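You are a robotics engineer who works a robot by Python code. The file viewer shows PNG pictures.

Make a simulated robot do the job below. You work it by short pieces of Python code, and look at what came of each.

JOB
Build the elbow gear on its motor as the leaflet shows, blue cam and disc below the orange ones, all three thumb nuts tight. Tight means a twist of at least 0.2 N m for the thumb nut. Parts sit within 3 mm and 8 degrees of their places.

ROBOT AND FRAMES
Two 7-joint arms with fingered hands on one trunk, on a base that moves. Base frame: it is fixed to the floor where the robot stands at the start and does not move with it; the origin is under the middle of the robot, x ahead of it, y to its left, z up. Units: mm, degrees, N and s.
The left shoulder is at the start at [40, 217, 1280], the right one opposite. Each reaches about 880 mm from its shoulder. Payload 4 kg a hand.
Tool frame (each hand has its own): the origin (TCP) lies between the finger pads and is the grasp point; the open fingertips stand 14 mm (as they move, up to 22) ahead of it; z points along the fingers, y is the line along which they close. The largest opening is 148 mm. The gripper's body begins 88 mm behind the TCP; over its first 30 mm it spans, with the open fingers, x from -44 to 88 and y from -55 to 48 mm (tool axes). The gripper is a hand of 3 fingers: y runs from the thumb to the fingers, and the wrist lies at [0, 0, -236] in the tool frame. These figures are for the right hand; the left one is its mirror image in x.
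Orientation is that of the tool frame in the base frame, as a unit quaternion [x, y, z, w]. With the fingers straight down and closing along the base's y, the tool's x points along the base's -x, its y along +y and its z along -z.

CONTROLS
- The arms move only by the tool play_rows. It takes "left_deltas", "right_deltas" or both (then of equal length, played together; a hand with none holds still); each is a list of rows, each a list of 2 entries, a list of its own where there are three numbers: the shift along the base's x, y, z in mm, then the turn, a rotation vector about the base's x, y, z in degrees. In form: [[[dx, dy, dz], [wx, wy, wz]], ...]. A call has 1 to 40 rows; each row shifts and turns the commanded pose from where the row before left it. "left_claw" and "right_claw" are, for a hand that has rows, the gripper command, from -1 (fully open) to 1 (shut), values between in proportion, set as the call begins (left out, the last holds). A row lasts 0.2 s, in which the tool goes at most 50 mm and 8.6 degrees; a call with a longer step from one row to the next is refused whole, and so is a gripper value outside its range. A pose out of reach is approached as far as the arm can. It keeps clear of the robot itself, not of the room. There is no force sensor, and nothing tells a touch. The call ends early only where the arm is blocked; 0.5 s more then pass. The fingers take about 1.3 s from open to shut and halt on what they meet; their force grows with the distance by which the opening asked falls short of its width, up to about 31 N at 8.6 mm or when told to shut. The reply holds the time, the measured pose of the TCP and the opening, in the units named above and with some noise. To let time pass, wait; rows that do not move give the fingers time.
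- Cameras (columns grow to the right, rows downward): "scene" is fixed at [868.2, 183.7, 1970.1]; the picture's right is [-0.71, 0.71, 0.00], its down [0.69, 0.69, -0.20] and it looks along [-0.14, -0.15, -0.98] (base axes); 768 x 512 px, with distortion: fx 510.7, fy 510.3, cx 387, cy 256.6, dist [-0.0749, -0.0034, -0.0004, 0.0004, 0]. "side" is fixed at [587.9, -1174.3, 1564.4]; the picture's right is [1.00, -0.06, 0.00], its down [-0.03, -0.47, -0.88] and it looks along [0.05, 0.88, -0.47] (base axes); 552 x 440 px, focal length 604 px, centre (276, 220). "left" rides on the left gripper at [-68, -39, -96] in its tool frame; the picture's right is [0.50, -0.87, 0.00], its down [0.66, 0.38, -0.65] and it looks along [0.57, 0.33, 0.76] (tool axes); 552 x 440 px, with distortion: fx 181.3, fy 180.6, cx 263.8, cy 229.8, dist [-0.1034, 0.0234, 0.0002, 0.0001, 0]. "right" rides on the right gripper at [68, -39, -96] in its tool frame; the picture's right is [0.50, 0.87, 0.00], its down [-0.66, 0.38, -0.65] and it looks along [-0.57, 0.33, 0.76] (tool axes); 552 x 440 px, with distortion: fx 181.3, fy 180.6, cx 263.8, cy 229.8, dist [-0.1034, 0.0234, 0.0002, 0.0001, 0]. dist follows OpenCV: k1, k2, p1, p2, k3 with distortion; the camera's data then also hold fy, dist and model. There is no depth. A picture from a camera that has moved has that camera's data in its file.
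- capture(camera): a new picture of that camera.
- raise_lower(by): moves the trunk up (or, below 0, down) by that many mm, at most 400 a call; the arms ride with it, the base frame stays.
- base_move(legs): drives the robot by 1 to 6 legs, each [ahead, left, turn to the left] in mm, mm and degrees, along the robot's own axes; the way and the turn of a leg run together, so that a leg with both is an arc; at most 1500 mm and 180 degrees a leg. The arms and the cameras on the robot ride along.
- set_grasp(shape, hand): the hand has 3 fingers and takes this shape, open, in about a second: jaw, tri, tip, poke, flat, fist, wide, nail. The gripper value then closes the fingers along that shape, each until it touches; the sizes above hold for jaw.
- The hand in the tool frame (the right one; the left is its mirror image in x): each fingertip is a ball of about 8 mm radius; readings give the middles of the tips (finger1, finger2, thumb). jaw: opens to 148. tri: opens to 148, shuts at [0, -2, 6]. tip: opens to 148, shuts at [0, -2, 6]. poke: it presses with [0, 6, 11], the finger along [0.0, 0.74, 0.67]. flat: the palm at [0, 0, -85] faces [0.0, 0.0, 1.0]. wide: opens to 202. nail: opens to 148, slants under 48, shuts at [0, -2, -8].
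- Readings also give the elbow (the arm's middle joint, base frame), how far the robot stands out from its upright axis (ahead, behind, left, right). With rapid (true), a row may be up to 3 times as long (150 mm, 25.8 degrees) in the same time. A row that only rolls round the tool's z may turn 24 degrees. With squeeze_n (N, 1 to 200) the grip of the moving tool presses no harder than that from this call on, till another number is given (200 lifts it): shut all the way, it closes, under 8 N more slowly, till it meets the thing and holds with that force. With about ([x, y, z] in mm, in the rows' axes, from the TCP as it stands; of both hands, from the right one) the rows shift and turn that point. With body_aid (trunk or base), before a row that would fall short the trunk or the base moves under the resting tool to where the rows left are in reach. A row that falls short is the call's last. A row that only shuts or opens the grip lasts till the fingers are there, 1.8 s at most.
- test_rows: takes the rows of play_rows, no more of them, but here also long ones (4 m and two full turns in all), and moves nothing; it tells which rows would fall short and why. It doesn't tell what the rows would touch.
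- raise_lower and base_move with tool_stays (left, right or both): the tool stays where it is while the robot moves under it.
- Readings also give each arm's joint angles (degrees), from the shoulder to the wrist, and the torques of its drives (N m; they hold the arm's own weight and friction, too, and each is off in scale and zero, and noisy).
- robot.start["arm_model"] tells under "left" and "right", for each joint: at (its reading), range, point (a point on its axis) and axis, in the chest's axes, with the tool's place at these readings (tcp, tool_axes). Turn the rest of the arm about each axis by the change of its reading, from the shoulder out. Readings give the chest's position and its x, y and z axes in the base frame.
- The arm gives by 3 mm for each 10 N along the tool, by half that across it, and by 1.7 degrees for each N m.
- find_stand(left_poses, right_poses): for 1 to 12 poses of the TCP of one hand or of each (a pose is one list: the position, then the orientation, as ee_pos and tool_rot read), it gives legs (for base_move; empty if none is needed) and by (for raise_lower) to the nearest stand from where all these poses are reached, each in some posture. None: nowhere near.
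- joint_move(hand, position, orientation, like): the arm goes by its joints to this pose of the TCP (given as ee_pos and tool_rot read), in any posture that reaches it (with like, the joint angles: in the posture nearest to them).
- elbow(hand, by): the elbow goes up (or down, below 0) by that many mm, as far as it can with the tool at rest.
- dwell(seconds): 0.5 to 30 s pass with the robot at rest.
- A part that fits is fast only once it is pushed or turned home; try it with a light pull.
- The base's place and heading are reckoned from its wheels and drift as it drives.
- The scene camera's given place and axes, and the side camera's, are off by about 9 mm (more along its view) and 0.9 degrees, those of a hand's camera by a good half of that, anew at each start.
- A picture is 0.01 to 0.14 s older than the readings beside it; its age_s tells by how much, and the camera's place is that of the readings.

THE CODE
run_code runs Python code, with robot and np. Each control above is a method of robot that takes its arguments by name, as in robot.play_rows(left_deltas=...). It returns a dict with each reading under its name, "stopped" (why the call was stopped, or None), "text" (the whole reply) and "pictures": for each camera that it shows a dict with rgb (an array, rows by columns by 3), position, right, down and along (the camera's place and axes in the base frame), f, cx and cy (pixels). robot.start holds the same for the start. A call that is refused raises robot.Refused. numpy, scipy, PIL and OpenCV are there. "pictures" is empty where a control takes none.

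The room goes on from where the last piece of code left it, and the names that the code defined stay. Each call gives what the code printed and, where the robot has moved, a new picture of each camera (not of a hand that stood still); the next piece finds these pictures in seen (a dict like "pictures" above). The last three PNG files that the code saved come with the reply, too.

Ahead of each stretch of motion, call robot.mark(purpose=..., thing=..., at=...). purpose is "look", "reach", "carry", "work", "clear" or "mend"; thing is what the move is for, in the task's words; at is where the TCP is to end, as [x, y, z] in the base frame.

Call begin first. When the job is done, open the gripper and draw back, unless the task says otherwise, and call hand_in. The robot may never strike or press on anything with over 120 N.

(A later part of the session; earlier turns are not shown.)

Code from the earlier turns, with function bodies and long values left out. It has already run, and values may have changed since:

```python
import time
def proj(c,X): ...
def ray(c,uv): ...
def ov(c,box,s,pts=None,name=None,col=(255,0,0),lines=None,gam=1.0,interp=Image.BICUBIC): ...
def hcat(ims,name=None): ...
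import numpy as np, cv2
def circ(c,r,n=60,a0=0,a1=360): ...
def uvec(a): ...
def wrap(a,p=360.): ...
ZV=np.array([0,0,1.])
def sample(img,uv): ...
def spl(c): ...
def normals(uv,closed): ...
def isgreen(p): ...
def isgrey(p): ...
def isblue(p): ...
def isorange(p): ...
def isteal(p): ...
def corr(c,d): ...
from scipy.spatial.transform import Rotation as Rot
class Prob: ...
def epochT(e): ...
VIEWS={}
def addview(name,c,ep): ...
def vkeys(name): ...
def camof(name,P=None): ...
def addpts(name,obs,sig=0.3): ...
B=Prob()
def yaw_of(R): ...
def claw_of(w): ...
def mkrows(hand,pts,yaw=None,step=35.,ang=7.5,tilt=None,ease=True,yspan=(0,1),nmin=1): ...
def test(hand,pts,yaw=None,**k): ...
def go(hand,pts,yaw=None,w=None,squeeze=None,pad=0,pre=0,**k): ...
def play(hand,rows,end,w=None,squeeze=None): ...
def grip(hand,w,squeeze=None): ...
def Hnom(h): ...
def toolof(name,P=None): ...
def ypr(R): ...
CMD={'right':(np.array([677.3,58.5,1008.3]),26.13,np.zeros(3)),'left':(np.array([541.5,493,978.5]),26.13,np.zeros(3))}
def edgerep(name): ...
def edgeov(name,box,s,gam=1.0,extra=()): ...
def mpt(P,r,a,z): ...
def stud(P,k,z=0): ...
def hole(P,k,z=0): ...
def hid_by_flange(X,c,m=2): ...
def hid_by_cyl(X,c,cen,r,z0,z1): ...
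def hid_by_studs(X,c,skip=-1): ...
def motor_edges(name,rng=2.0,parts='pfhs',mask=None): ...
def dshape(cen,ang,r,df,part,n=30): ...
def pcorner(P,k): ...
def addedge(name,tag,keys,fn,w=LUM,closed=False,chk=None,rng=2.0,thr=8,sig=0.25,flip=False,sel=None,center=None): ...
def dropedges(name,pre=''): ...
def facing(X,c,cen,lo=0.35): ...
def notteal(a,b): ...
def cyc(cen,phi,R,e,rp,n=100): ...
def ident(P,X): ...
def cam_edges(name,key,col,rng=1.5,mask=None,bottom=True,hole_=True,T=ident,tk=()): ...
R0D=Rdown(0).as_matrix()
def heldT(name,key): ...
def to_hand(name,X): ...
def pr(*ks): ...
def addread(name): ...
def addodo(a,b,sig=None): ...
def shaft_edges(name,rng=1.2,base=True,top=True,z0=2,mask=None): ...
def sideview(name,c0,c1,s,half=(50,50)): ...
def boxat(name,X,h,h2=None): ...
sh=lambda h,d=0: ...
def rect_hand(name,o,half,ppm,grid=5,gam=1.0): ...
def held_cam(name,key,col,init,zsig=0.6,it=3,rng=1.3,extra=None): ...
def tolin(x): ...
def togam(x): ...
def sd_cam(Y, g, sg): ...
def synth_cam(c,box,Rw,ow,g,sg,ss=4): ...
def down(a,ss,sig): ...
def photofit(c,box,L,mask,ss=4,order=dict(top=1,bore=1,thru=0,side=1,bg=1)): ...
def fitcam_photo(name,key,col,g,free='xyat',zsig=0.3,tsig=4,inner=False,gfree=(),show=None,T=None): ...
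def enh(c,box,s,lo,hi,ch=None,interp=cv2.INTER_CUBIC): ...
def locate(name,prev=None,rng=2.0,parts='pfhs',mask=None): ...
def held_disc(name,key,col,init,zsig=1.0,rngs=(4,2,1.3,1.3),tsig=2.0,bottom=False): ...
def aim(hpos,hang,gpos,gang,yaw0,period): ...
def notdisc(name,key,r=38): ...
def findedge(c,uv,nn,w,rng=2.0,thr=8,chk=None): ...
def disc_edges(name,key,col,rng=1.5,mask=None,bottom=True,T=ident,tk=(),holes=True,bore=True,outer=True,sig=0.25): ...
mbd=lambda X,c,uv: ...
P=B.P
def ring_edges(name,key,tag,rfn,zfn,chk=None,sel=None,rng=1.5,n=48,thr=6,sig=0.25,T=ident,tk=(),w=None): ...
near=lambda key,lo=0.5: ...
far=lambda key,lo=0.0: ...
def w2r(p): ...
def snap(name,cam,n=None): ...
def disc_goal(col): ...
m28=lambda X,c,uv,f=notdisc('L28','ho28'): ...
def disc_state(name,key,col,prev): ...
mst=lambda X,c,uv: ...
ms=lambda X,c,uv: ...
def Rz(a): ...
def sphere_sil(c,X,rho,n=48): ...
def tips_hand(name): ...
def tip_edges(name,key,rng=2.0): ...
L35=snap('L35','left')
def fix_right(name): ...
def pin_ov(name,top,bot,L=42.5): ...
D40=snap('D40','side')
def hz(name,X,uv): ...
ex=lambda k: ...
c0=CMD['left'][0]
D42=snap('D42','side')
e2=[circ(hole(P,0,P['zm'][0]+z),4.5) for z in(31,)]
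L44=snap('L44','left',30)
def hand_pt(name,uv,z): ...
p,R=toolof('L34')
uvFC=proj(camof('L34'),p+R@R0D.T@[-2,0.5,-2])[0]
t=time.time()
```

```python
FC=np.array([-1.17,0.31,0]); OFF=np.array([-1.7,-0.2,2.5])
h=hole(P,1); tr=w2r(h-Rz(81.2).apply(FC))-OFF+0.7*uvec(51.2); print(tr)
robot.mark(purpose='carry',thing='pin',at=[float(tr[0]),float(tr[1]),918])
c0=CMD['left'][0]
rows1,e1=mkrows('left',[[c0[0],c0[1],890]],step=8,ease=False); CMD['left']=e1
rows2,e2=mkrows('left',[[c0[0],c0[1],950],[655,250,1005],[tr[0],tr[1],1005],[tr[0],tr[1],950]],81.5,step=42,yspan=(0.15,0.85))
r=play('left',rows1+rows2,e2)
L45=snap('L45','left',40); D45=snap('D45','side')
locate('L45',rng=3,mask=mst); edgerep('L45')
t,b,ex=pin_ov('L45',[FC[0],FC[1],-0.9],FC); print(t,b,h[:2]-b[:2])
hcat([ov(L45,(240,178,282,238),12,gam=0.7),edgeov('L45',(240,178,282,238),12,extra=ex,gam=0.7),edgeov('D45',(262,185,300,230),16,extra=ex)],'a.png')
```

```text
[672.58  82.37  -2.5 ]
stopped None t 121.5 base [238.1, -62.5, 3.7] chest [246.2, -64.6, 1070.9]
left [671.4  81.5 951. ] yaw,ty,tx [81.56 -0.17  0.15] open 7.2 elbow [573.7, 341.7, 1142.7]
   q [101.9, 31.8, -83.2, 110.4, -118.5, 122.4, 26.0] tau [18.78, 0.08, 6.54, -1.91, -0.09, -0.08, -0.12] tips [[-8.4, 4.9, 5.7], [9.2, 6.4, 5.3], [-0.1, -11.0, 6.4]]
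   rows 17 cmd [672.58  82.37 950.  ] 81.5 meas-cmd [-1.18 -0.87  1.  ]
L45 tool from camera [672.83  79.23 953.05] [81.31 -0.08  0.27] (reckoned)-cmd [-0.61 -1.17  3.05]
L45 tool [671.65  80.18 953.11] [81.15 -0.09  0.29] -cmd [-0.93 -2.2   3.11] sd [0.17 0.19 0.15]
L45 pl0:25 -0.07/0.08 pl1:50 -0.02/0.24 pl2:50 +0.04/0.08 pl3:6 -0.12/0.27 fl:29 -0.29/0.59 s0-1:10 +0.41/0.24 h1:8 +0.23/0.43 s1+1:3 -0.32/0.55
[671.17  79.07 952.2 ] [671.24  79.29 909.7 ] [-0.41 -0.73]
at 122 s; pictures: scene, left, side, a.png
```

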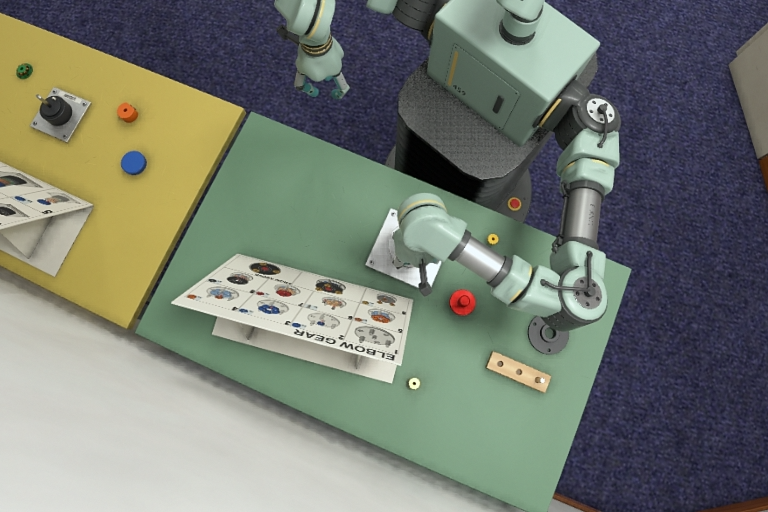

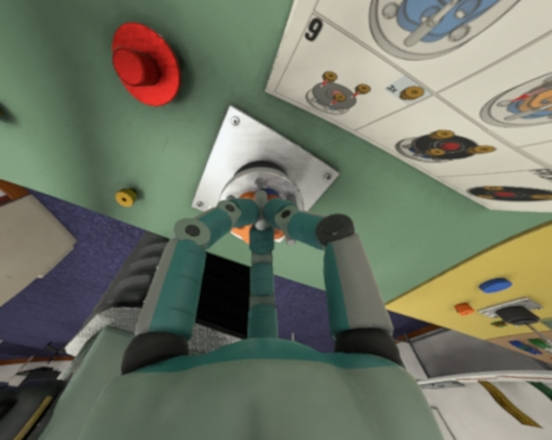

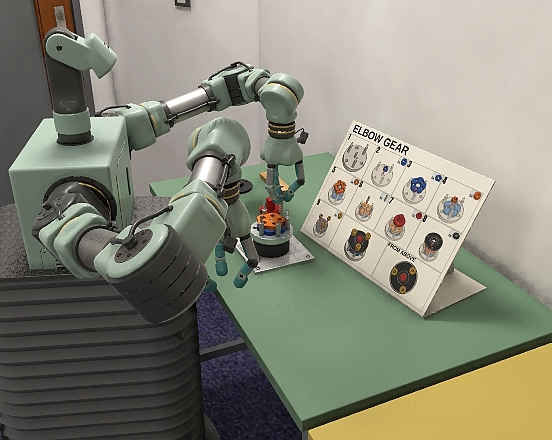

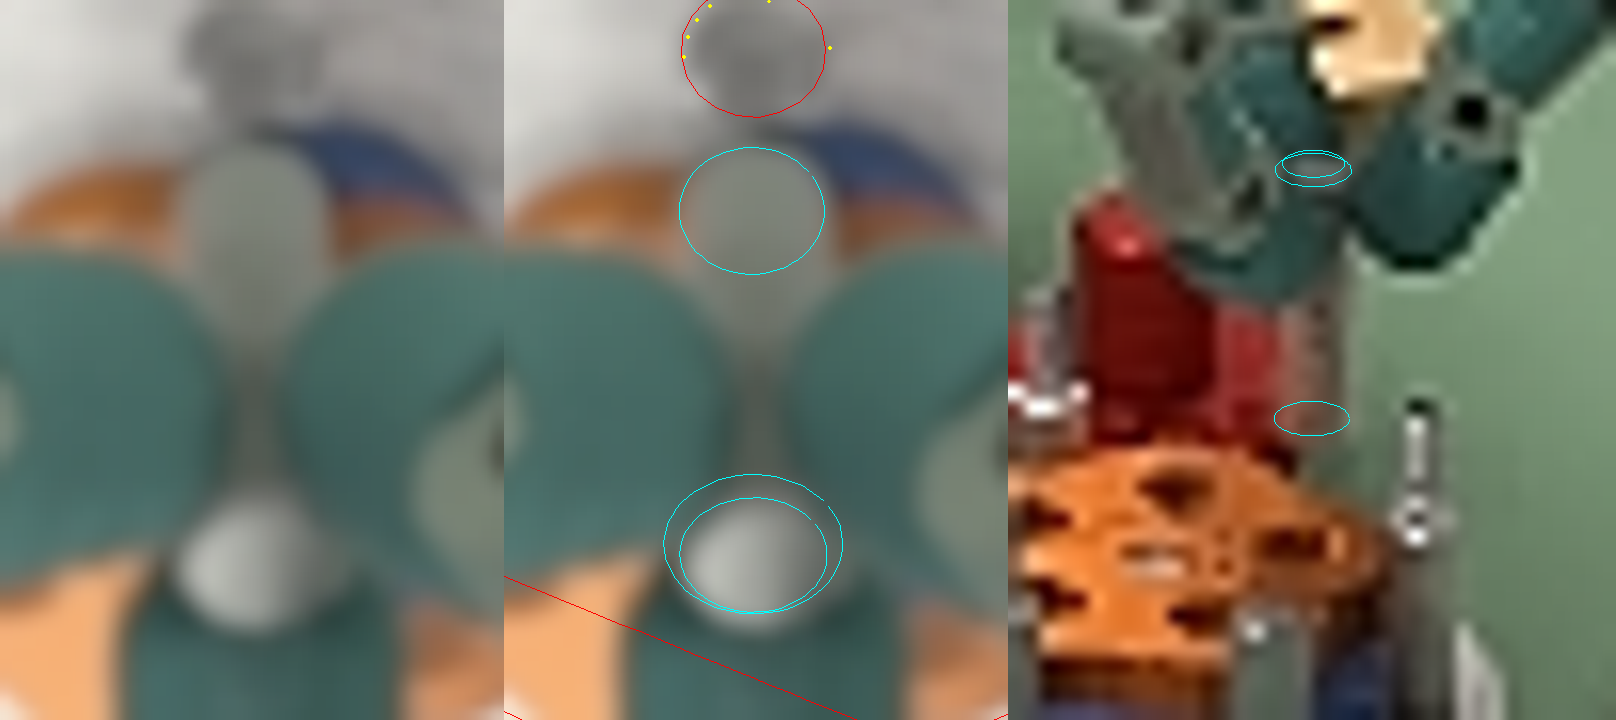

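```python
c0=CMD['left'][0]
r=go('left',[[c0[0]-0.65,c0[1]-0.15,947],[c0[0]-0.65,c0[1]-0.15,940],[c0[0]-0.65,c0[1]-0.15,925.5]],step=5)
L46=snap('L46','left',40); D46=snap('D46','side')
locate('L46',rng=3,mask=mst); edgerep('L46')
t,b,ex=pin_ov('L46',[FC[0],FC[1],-0.9],FC); print(t,b,h[:2]-b[:2])
hcat([ov(L46,(240,178,282,238),12,gam=0.9),edgeov('L46',(240,178,282,238),12,extra=ex+[circ(hole(P,1,P['zm'][0]),6.3)],gam=0.9),edgeov('D46',(262,195,300,240),16,extra=ex[:1])],'a.png')
```

```text
stopped None t 123.3 base [238.1, -62.5, 3.7] chest [246.2, -64.5, 1070.9]
left [670.6  82.3 927.9] yaw,ty,tx [81.56 -0.17  0.15] open 7.2 elbow [575.6, 339.4, 1125.4]
   q [99.1, 32.3, -83.9, 112.2, -120.2, 120.3, 28.0] tau [18.4, -0.72, 6.58, -2.35, -0.15, -0.13, -0.06] tips [[-8.4, 4.9, 5.7], [9.2, 6.4, 5.3], [-0.1, -11.0, 6.4]]
   rows 7 cmd [671.93  82.22 925.5 ] 81.5 meas-cmd [-1.33  0.08  2.4 ]
L46 tool from camera [672.02  80.28 928.71] [81.22 -0.13  0.36] (reckoned)-cmd [-0.78  0.02  3.21]
L46 tool [670.2   80.85 928.71] [81.08 -0.11  0.3 ] -cmd [-1.73 -1.38  3.21] sd [0.18 0.16 0.14]
L46 pl0:20 -0.04/0.27 pl1:50 -0.05/0.30 pl2:50 +0.02/0.06 fl:25 -0.25/0.62 h1:7 +0.69/0.79
[669.71  79.74 927.8 ] [669.8   79.97 885.3 ] [ 1.02 -1.41]
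at 123 s; pictures: scene, left, side, a.png
```

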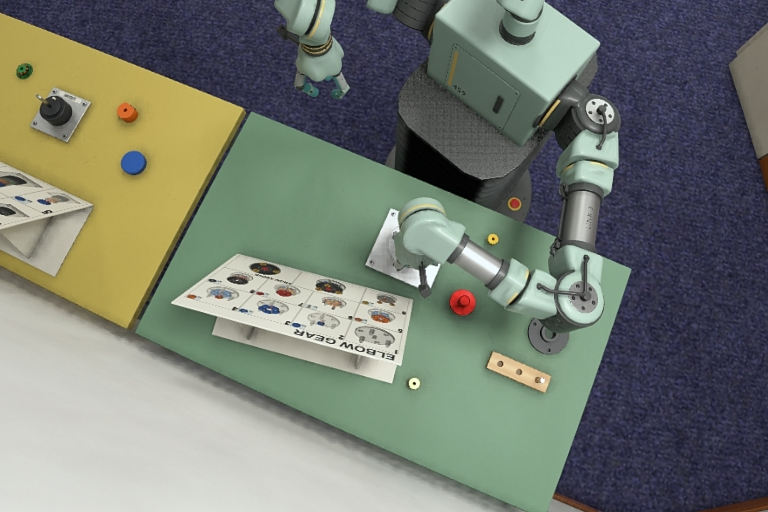

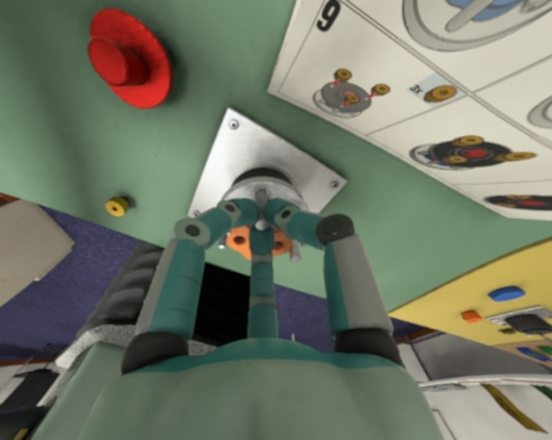

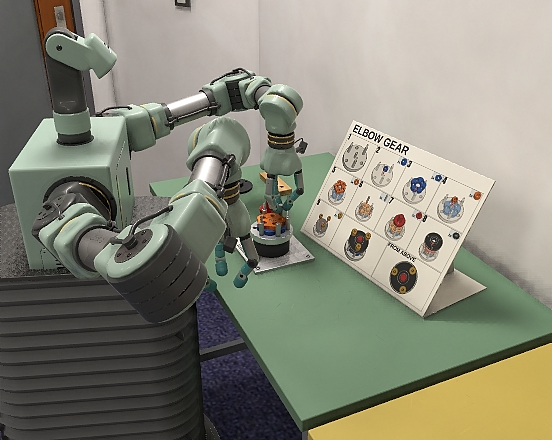

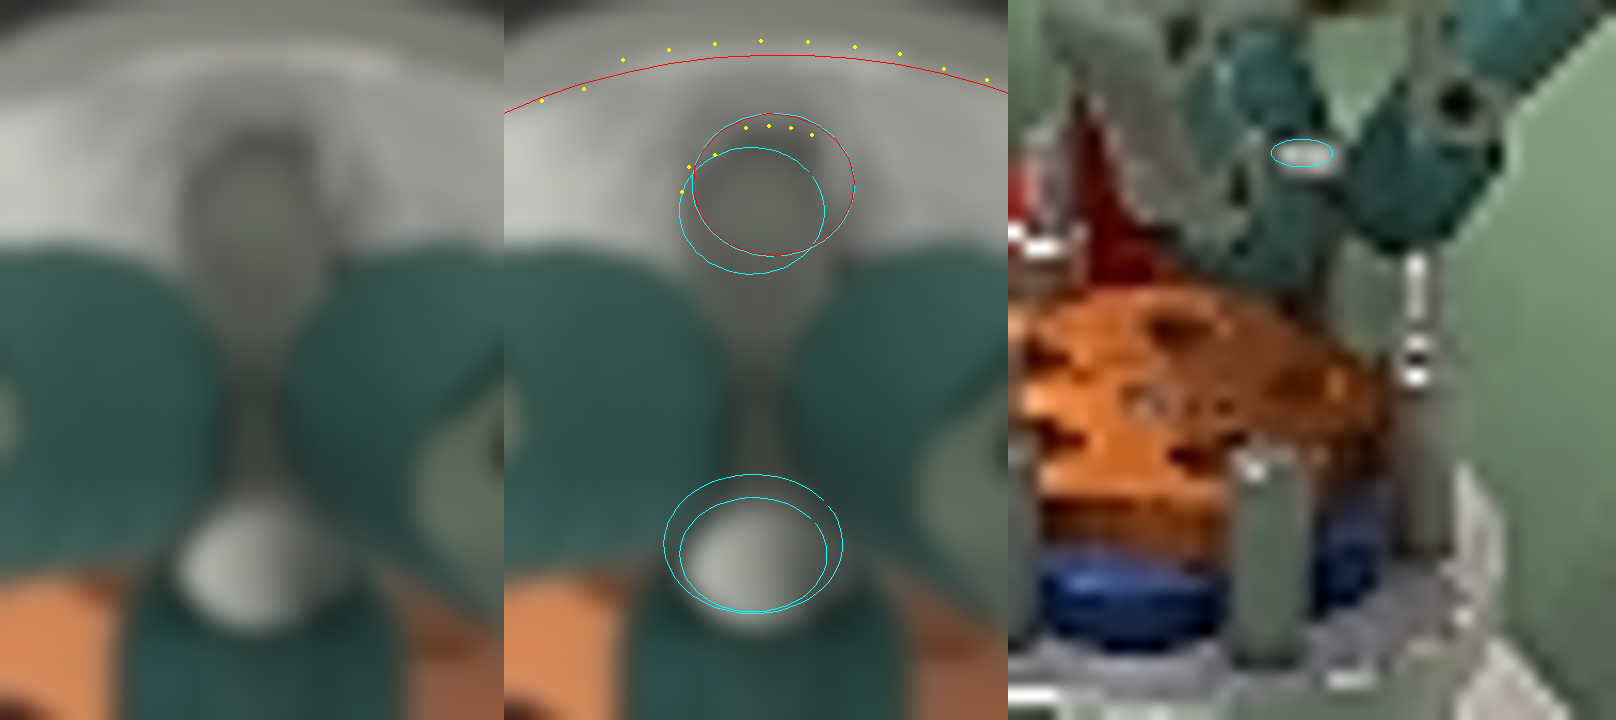

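```python
c0=CMD['left'][0]; x,y=c0[0]+0.5,c0[1]-1.3
r=go('left',[[x,y,924.8],[x,y,922],[x,y,916]],step=1.8)
L47=snap('L47','left',30); D47=snap('D47','side')
locate('L47',rng=3,mask=mst)
t,b,ex=pin_ov('L47',[FC[0],FC[1],-0.9],FC); print(t,b,h[:2]-b[:2])
hcat([ov(L46,(240,178,282,238),12,gam=0.9),edgeov('L47',(240,178,282,238),12,extra=ex[:1],gam=0.9),edgeov('D47',(262,195,300,240),16,extra=ex[:1])],'a.png')
```

```text
stopped None t 125.2 base [238.1, -62.5, 3.7] chest [246.1, -64.6, 1070.9]
left [671.2  79.7 918.6] yaw,ty,tx [81.56 -0.17  0.15] open 7.5 elbow [580.4, 342.9, 1118.4]
   q [98.0, 32.1, -84.2, 112.5, -120.9, 119.5, 28.7] tau [18.14, -0.04, 6.34, -2.25, -0.18, -0.17, -0.14] tips [[-8.4, 4.9, 5.7], [9.2, 6.4, 5.3], [-0.1, -11.0, 6.4]]
   rows 8 cmd [672.43  80.92 916.  ] 81.5 meas-cmd [-1.23 -1.22  2.6 ]
L47 tool from camera [671.54  77.96 918.41] [81.23 -0.08  0.29] (reckoned)-cmd [-1.75 -1.    2.41]
L47 tool [670.66  79.08 919.2 ] [81.05 -0.14  0.26] -cmd [-1.77 -1.85  3.2 ] sd [0.17 0.15 0.13]
[670.17  77.97 918.3 ] [670.28  78.17 875.8 ] [0.55 0.39]
at 125 s; pictures: scene, left, side, a.png
```

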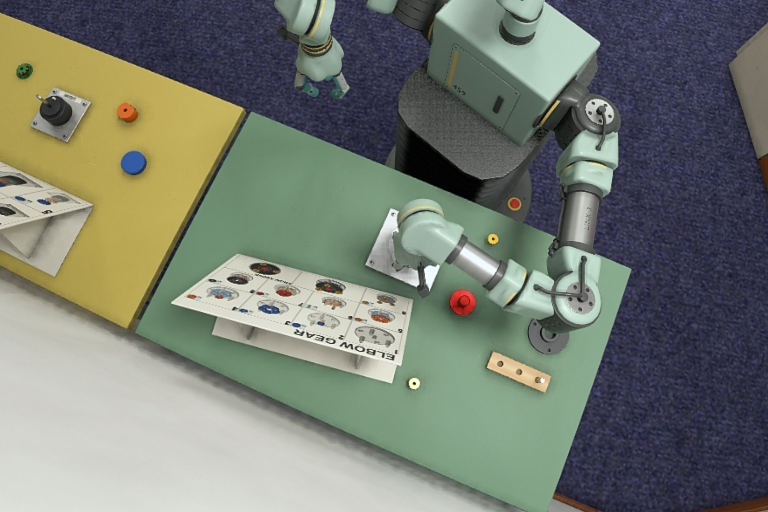

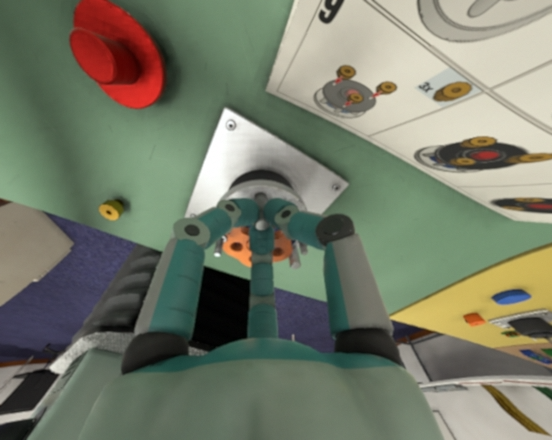

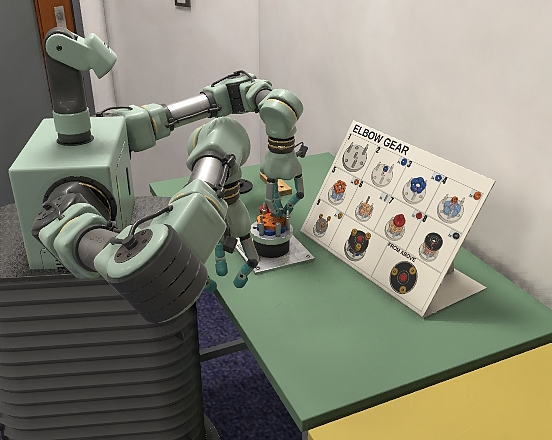

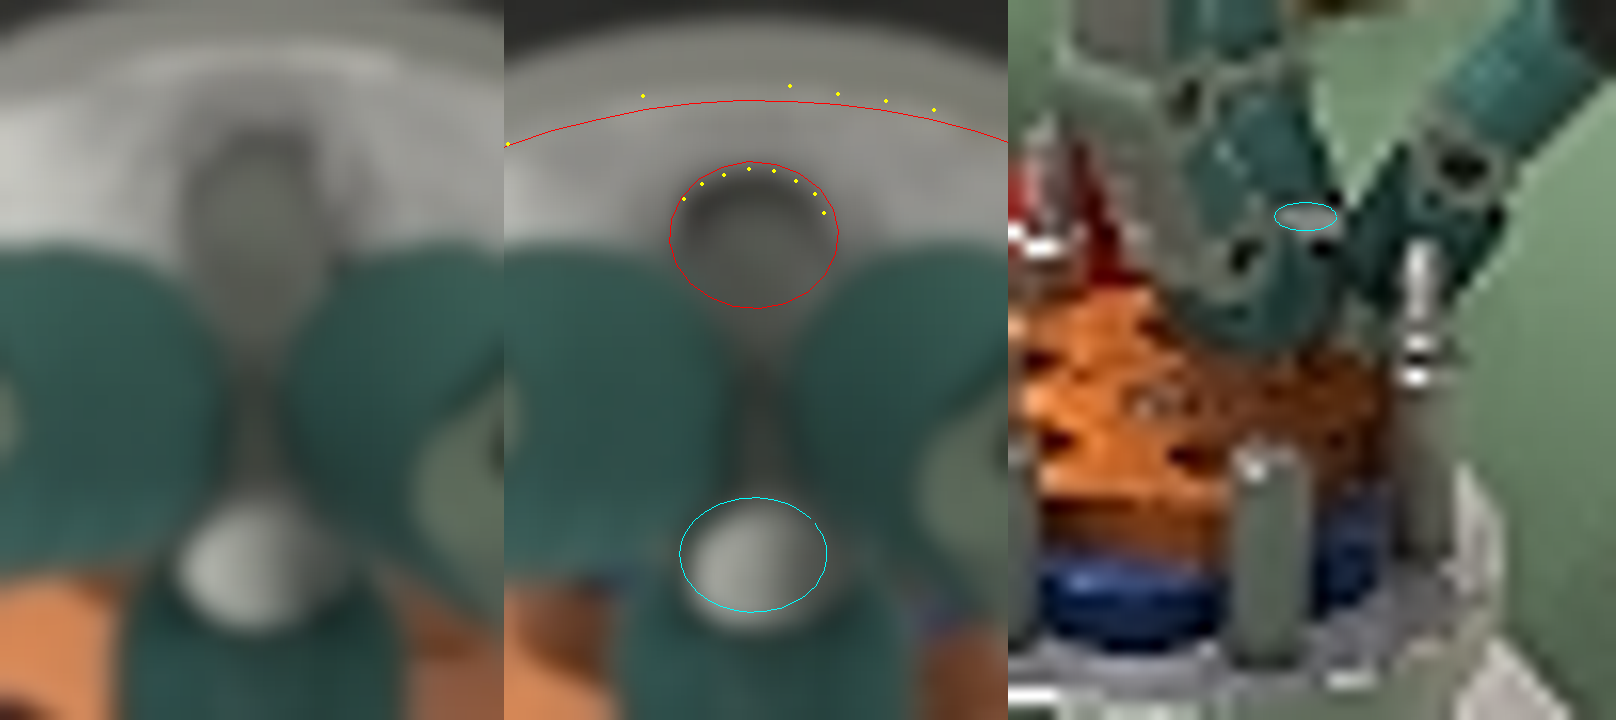

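```python
import glob
fs=sorted(glob.glob('lib*.py'))
import re
src={f:open(f).read() for f in fs}
def getsrc(n):
    out=[]
    for f,s in src.items():
        m=re.search(r'^def '+n+r'\(.*?(?=^\S)',s+'\nEND',flags=re.S|re.M)
        if m: out.append('# '+f+'\n'+m.group(0))
    return out[-1] if out else '# none '+n
for n in 'go mkrows play grip test show locate pin_ov w2r'.split(): print(getsrc(n))
```

```text
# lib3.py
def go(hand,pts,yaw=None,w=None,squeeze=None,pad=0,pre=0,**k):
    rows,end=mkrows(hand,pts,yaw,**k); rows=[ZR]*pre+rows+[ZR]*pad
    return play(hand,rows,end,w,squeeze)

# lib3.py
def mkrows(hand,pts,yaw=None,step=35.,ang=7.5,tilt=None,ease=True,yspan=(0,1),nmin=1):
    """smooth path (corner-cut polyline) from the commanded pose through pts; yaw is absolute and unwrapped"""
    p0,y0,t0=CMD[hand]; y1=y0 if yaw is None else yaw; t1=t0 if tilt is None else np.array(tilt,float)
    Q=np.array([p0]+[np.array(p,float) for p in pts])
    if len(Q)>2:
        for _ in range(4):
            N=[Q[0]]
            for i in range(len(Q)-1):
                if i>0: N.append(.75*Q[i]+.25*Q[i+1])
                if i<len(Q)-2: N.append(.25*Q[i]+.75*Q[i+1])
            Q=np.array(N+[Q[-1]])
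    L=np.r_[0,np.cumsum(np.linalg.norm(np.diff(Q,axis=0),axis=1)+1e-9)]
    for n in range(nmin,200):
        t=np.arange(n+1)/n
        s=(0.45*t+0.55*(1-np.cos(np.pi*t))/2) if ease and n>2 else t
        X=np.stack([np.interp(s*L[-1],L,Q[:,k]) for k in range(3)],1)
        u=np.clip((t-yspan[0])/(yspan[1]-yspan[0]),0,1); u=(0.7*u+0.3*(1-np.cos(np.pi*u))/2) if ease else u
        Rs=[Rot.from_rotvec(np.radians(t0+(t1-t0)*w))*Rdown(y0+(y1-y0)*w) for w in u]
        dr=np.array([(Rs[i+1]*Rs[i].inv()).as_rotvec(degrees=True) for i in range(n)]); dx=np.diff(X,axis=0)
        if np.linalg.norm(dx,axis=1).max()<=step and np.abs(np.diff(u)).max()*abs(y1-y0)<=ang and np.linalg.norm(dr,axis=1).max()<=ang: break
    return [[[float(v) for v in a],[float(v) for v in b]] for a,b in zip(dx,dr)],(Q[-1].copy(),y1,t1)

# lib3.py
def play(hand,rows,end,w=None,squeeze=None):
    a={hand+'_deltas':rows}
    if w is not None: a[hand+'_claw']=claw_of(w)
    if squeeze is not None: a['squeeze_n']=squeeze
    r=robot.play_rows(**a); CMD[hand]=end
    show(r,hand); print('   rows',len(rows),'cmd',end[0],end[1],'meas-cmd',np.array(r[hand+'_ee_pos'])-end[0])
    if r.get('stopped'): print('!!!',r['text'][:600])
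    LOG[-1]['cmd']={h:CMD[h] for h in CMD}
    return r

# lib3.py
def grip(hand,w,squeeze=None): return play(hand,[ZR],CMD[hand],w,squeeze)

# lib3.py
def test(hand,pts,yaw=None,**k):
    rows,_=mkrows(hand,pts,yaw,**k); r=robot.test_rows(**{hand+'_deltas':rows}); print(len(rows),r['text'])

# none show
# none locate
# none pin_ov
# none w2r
at 125 s; pictures: none, as the robot has not moved
```

```python
x,y,_=CMD['left'][0]
robot.mark(purpose='clear',thing='steel pin',at=[x,y,953])
r=go('left',[[x,y,953]],w=22,pre=2,step=12)
snap('L48','left'); snap('D48','side'); snap('R48','right')
zm=P['zm'][0]
ims=[]
for n,h in (('L48',45),('D48',28),('R48',30)):
    try:
        ims.append(edgeov(n,boxat(n,hole(P,1,zm+20),h),600/(2*h),extra=[circ(hole(P,1,zm+31),4.5),circ(hole(P,0,zm+31),4.5)]))
    except Exception as e: print(n,e)
hcat(ims,'a.png')
```

```text
stopped None t 127.7 base [238.1, -62.5, 3.7] chest [246.1, -64.6, 1070.9]
left [670.7  80.9 954.3] yaw,ty,tx [81.56 -0.17  0.15] open 21.5 elbow [573.3, 341.5, 1142.0]
   q [102.4, 31.7, -83.4, 110.4, -118.0, 122.2, 26.1] tau [19.16, -0.89, 6.54, -2.56, 0.0, 0.01, -0.14] tips [[-16.7, 9.0, 5.9], [16.8, 10.6, 6.3], [0.0, -19.1, 6.0]]
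   rows 6 cmd [672.43  80.92 953.  ] 81.5 meas-cmd [-1.73 -0.02  1.3 ]
L48 tool from camera [670.88  79.03 954.56] [81.23 -0.1   0.34] (reckoned)-cmd [-2.42  0.07  1.56]
R48 tool from camera [ 546.97 -309.77  990.04] [69.16  0.34  0.12] (reckoned)-cmd [-0.68 -2.45 -0.96]
at 128 s; pictures: scene, left, side, a.png
```

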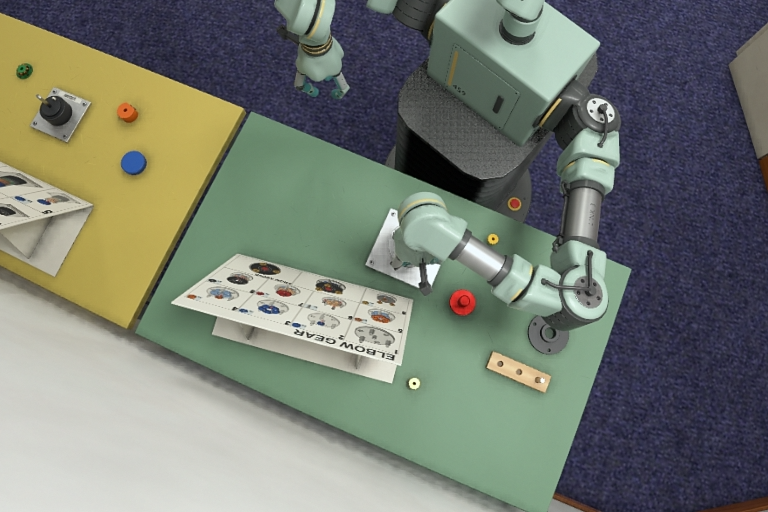

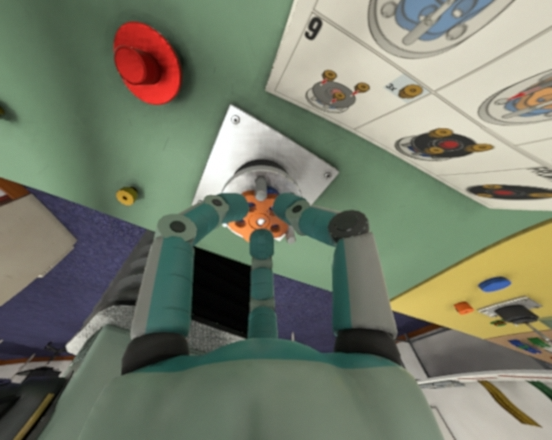

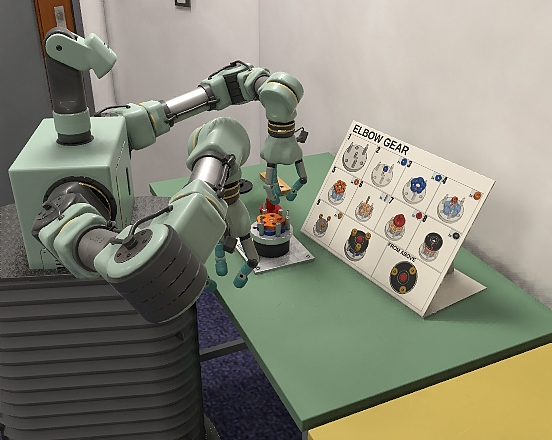

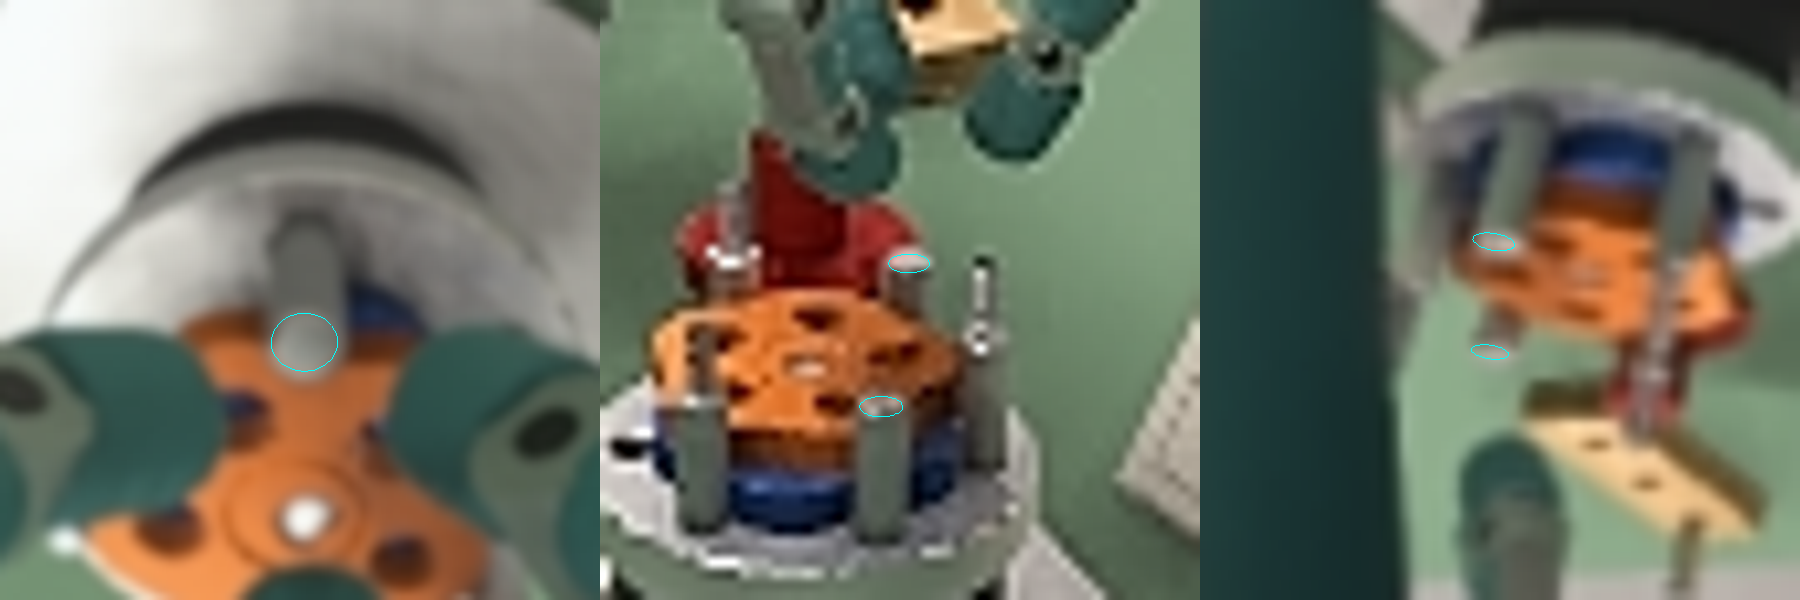

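```python
pr('p_p1','p_p2','p_p3') if 'p_p3' in B.P else print([k for k in B.P if k.startswith('p_')])
test('left',[[668,200,985],[661,450,965],[660.8,458.4,905]],141.5)
```

```text
p_p1 [693.45 371.91 868.23] sd None
   p_p2 [677.03 413.62 868.25] sd None
   p_p3 [661.1  455.78 868.24] sd None
16 every row is in reach
left fingertips at the last pose, as now bent (base frame): [[641.0, 461.0, 901.0], [666.0, 440.0, 901.0], [671.0, 473.0, 901.0]]
at 128 s; pictures: scene, side
```

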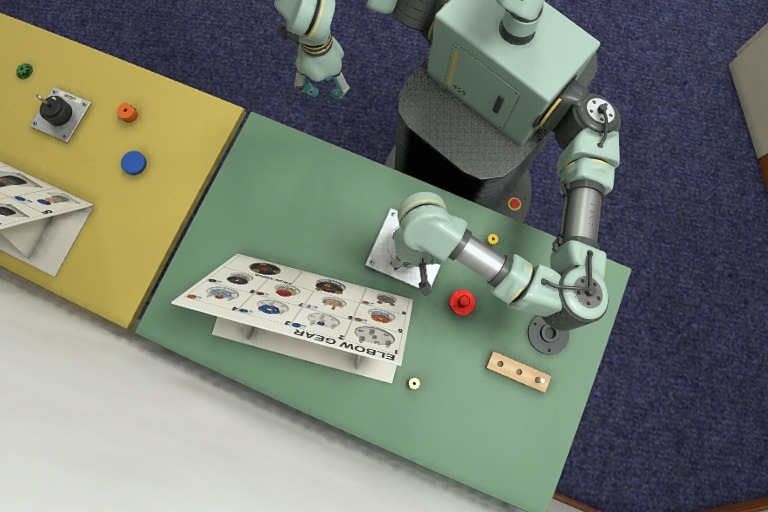

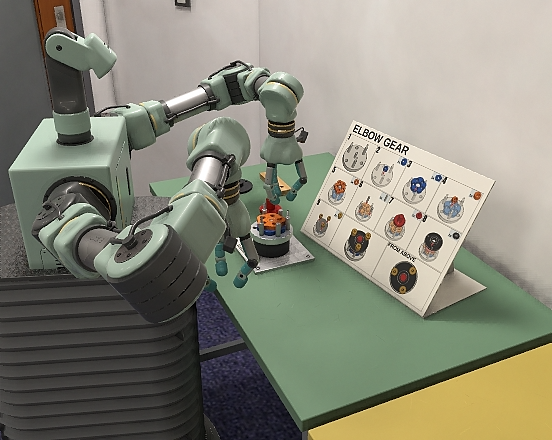

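```python
robot.mark(purpose='reach',thing='steel pin',at=[660.5,458.6,867.2])
r=go('left',[[668,200,985],[661,450,965],[660.5,458.6,900]],141.5,w=22)
snap('L49','left')
n='L49'; p,R=toolof(n); A=R@R0D.T; fc=p+A@np.r_[FC[:2],0]; print('finger centre',fc,'pin',P['p_p3'])
im=edgeov(n,boxat(n,P['p_p3']-15*ZV,40),10,extra=[circ(P['p_p3'],4.5),circ(P['p_p3']-ZV,5.5),circ(P['p_p3']*[1,1,0]+835*ZV,5.5)])
im.save('a.png')
```

```text
stopped None t 132.3 base [238.1, -62.5, 3.7] chest [244.1, -62.6, 1069.3]
left [659.3 459.7 901.7] yaw,ty,tx [141.35   0.39   0.26] open 21.5 elbow [385.2, 500.8, 1101.2]
   q [103.1, 72.3, -94.6, 91.1, -127.7, 121.3, 25.0] tau [13.87, -2.73, 7.03, -1.19, -0.16, 0.01, -0.06] tips [[-16.7, 9.0, 5.9], [16.8, 10.6, 6.3], [0.0, -19.1, 6.0]]
   rows 16 cmd [660.5 458.6 900. ] 141.5 meas-cmd [-1.2  1.1  1.7]
L49 tool from camera [660.87 456.07 902.84] [141.06   0.26   0.18] (reckoned)-cmd [-2.44 -0.63  2.84]
finger centre [661.58 455.09 902.84] pin [661.1  455.78 868.24]
at 132 s; pictures: scene, left, side, a.png
```

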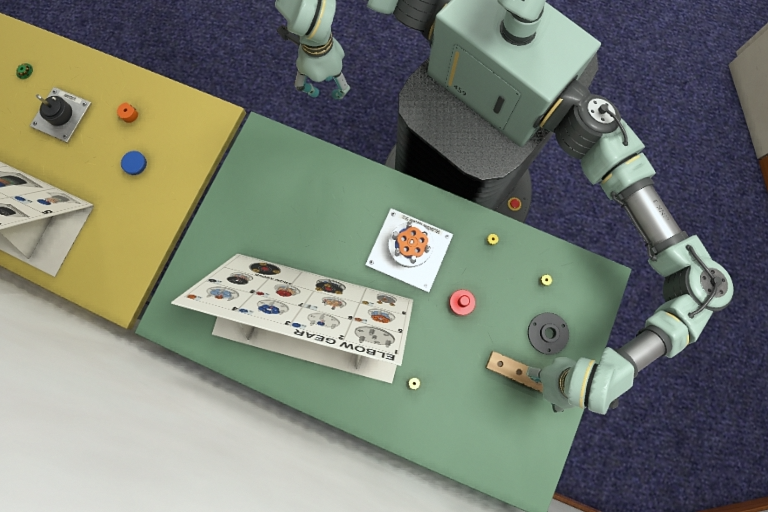

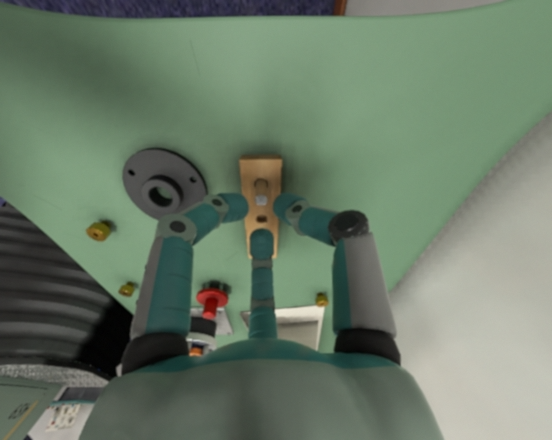

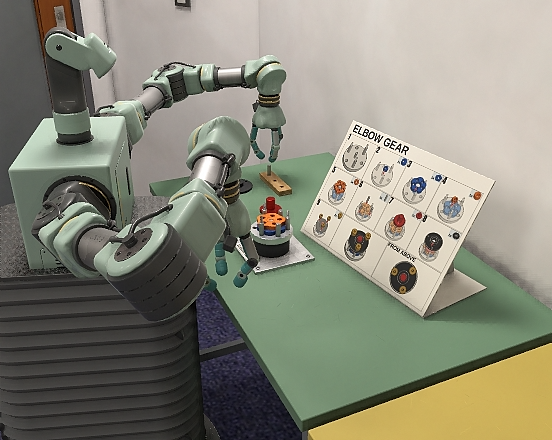

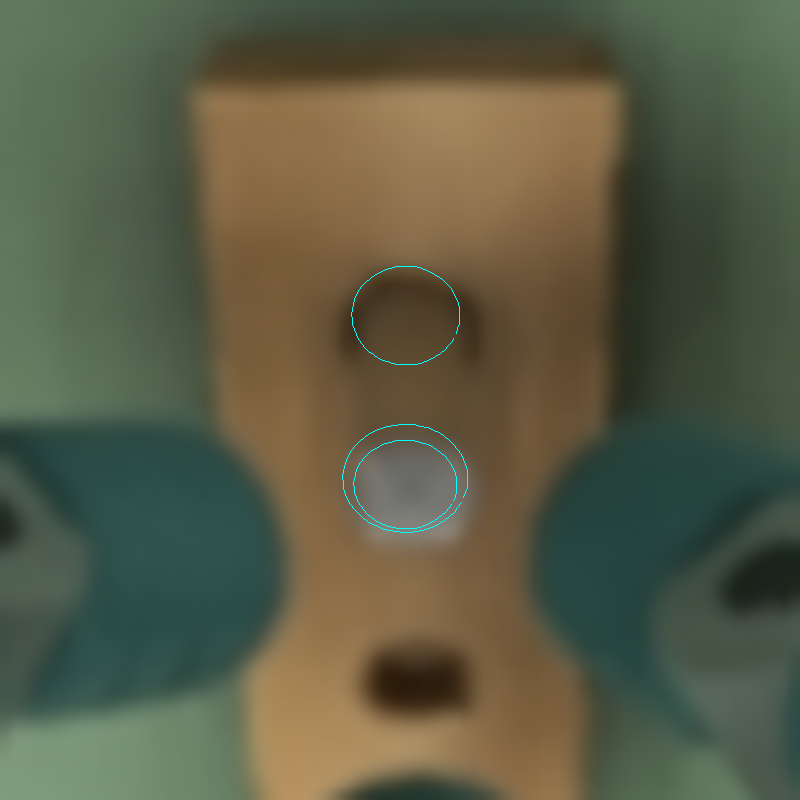

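```python
r=go('left',[[661.2,458.3,867.2]],step=12)
snap('L50','left'); n='L50'
t,b,ex=pin_ov(n,[FC[0],FC[1],-0.9],FC)
im=edgeov(n,boxat(n,t,40),10,extra=ex[:2]); im.save('a.png')
```

```text
stopped None t 133.5 base [238.1, -62.5, 3.7] chest [244.1, -62.5, 1069.3]
left [659.9 458.5 869.8] yaw,ty,tx [141.35   0.32   0.11] open 21.5 elbow [383.1, 501.7, 1089.0]
   q [97.9, 72.8, -93.6, 91.9, -126.0, 115.3, 28.7] tau [12.97, -1.59, 7.1, -1.06, 0.0, -0.13, -0.06] tips [[-16.7, 9.0, 5.9], [17.3, 9.8, 5.8], [0.0, -19.1, 6.0]]
   rows 4 cmd [661.2 458.3 867.2] 141.5 meas-cmd [-1.3  0.2  2.6]
L50 tool from camera [661.95 457.18 870.1 ] [141.05   0.33   0.19] (reckoned)-cmd [-2.07  0.79  2.9 ]
at 134 s; pictures: scene, left, side, a.png
```

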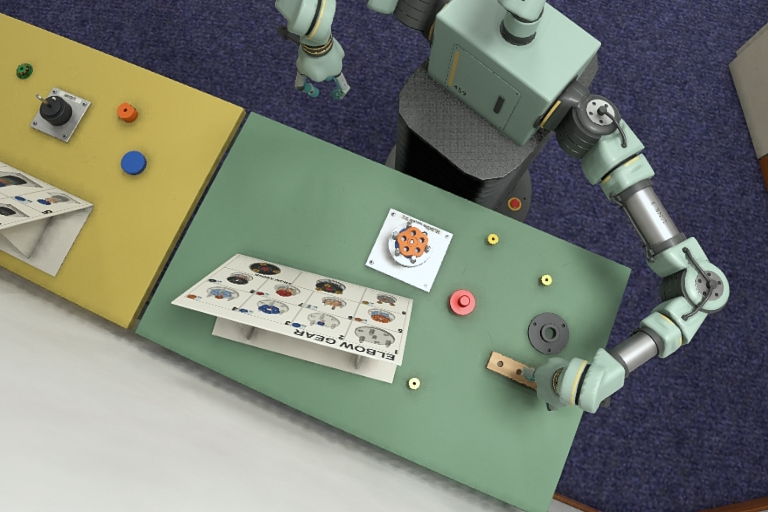

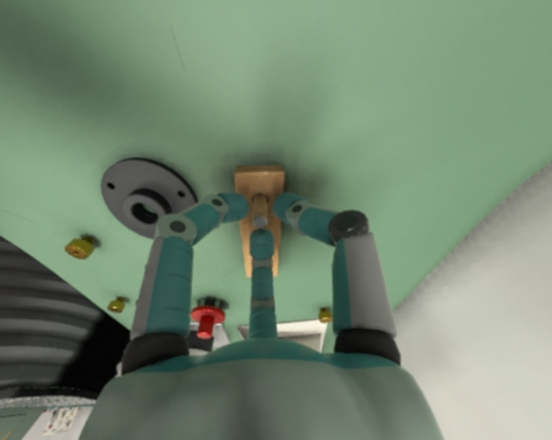

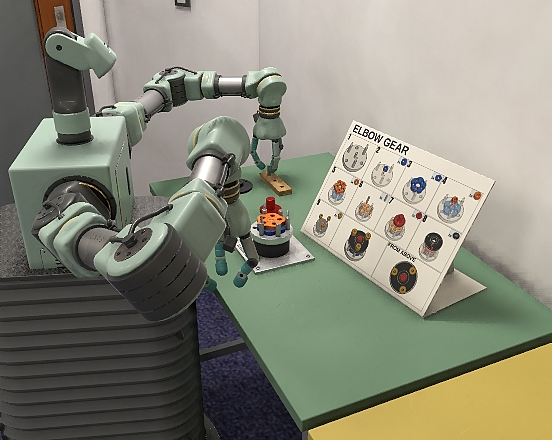

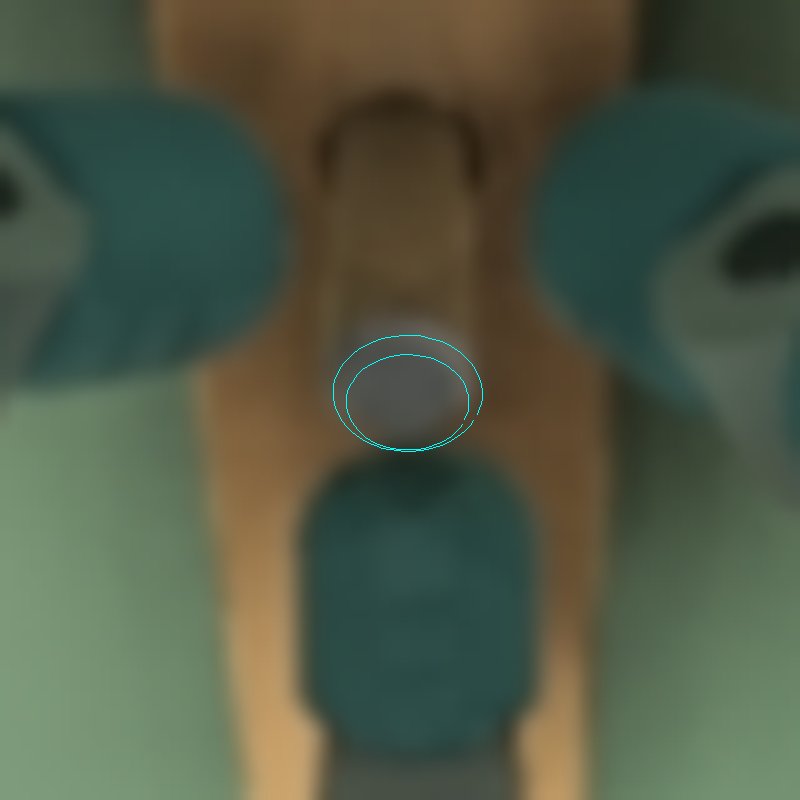

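```python
r=grip('left',0,7.5)
snap('L51','left'); n='L51'
t,b,ex=pin_ov(n,[FC[0],FC[1],-0.9],FC)
im=edgeov(n,boxat(n,t,40),10,extra=ex); im.save('a.png')
h2=hole(P,2,zm); print(h2)
OFF=np.array([-1.7,-0.2,2.5])
tg=w2r(h2+0.7*uvec(171.2)-Rz(201.2)@np.r_[FC[:2],0] if False else h2+0.7*uvec(171.2)-Rot.from_euler('z',201.2,degrees=True).apply(np.r_[FC[:2],0]))-OFF; print(tg)
x,y,z=CMD['left'][0]
test('left',[[x,y,930],[650,400,1000],[tg[0],tg[1]+30,1010],[tg[0],tg[1],950]],201.5)
```

```text
stopped None t 134.9 base [238.1, -62.5, 3.7] chest [244.1, -62.5, 1069.3]
left [659.5 458.9 869.3] yaw,ty,tx [141.35   0.32   0.11] open 6.1 elbow [383.1, 501.7, 1089.0]
   q [97.9, 72.8, -93.6, 91.9, -126.0, 115.3, 28.6] tau [13.55, -1.51, 7.12, -1.01, -0.1, -0.05, -0.08] tips [[-10.0, 5.2, 5.7], [8.7, 4.9, 5.5], [-0.3, -10.7, 5.6]]
   rows 1 cmd [661.2 458.3 867.2] 141.5 meas-cmd [-1.7  0.6  2.1]
L51 tool from camera [663.16 455.97 870.08] [141.04   0.24   0.08] (reckoned)-cmd [-0.85 -0.41  2.88]
[609.59  54.84 881.57]
[608.66  56.65 879.07]
20 every row is in reach
left fingertips at the last pose, as now bent (base frame): [[599.0, 48.0, 946.0], [617.0, 55.0, 946.0], [603.0, 67.0, 946.0]]
at 135 s; pictures: scene, left, side, a.png
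```

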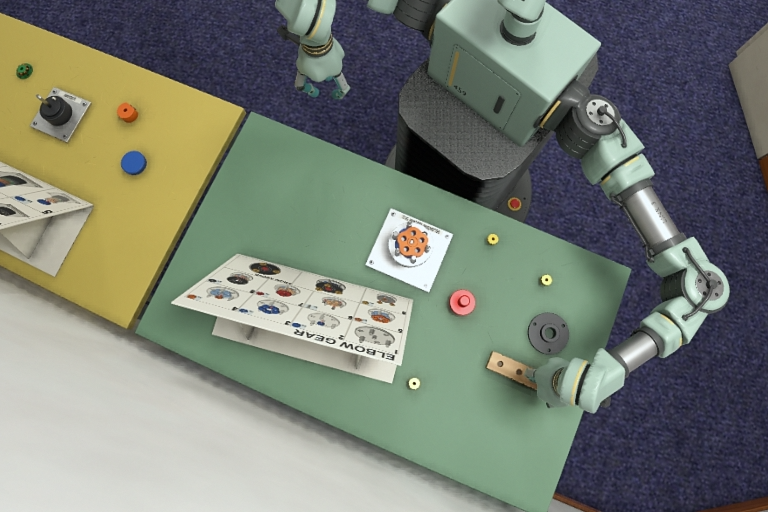

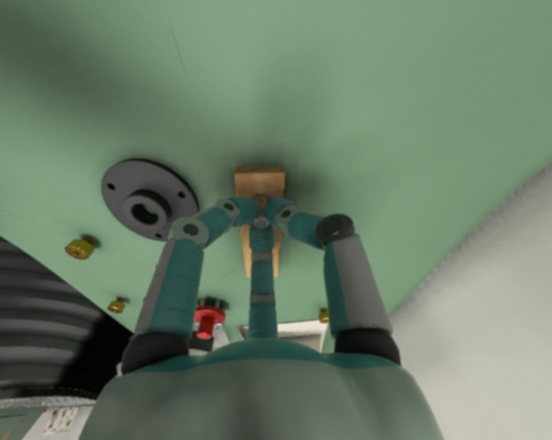

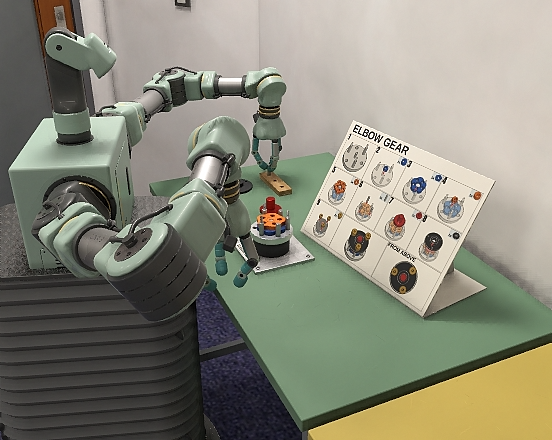

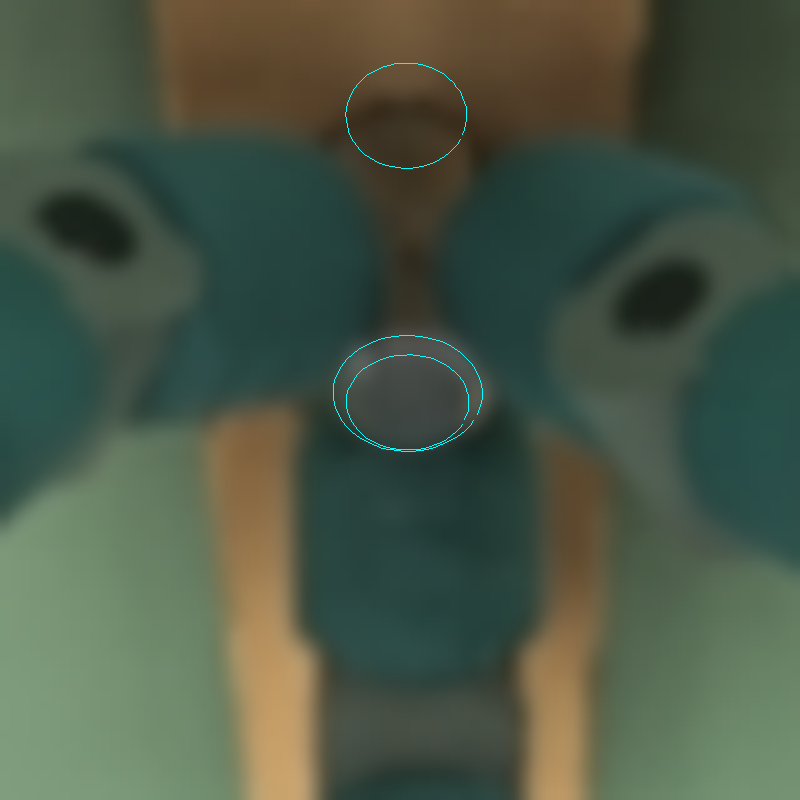

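```python
robot.mark(purpose='carry',thing='steel pin',at=[float(tg[0]),float(tg[1]),916])
x,y,z=CMD['left'][0]
r1,e1=mkrows('left',[[x,y,z+23]],step=8,ease=False); sv=CMD['left']; CMD['left']=e1
r2,e2=mkrows('left',[[x,y,950],[650,400,1005],[tg[0],tg[1]+15,1015],[tg[0],tg[1],950]],201.5,yspan=(0.1,0.85)); CMD['left']=sv
r=play('left',r1+r2,e2)
snap('L52','left'); snap('D52','side'); n='L52'
p,R=locate(n,rng=3,mask=mst); edgerep(n)
t,b,ex=pin_ov(n,[FC[0],FC[1],-1.5],FC); print('pin bottom',b,'hole',h2,'d',h2-b)
hcat([edgeov(n,boxat(n,t,40),10,extra=ex+[circ(h2,5.5)]),edgeov(n,boxat(n,h2,80),5),edgeov('D52',boxat('D52',b,40),10,extra=ex)],'a.png')
```

```text
stopped None t 140.8 base [238.1, -62.5, 3.7] chest [246.2, -64.0, 1071.0]
left [607.8  57.4 953.4] yaw,ty,tx [-158.68    0.09   -0.13] open 6.5 elbow [593.5, 324.1, 1093.8]
   q [91.9, 27.7, -67.3, 122.6, -128.8, 139.3, 152.0] tau [17.56, 0.48, 6.26, -1.86, 0.03, 0.0, -0.09] tips [[-10.0, 5.2, 5.7], [8.7, 4.9, 5.5], [-0.3, -10.7, 5.6]]
   rows 23 cmd [608.66  56.65 950.  ] 201.5 meas-cmd [-0.86  0.75  3.4 ]
L52 tool from camera [609.99  55.28 953.91] [-158.85    0.18   -0.24] (reckoned)-cmd [0.59 0.27 3.91]
L52 tool [607.99  54.95 952.72] [-158.91    0.13   -0.22] -cmd [-0.67 -1.7   2.72] sd [0.17 0.17 0.14]
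L52 pl0:20 +0.01/0.11 pl1:10 +0.02/0.30 pl2:50 -0.06/0.17 pl3:50 -0.07/0.15 fl:26 +0.12/0.35 s1-1:10 -0.12/0.12 h2:12 +0.07/0.20
pin bottom [609.1   54.91 908.72] hole [609.59  54.84 881.57] d [  0.49  -0.07 -27.14]
at 141 s; pictures: scene, left, side
```

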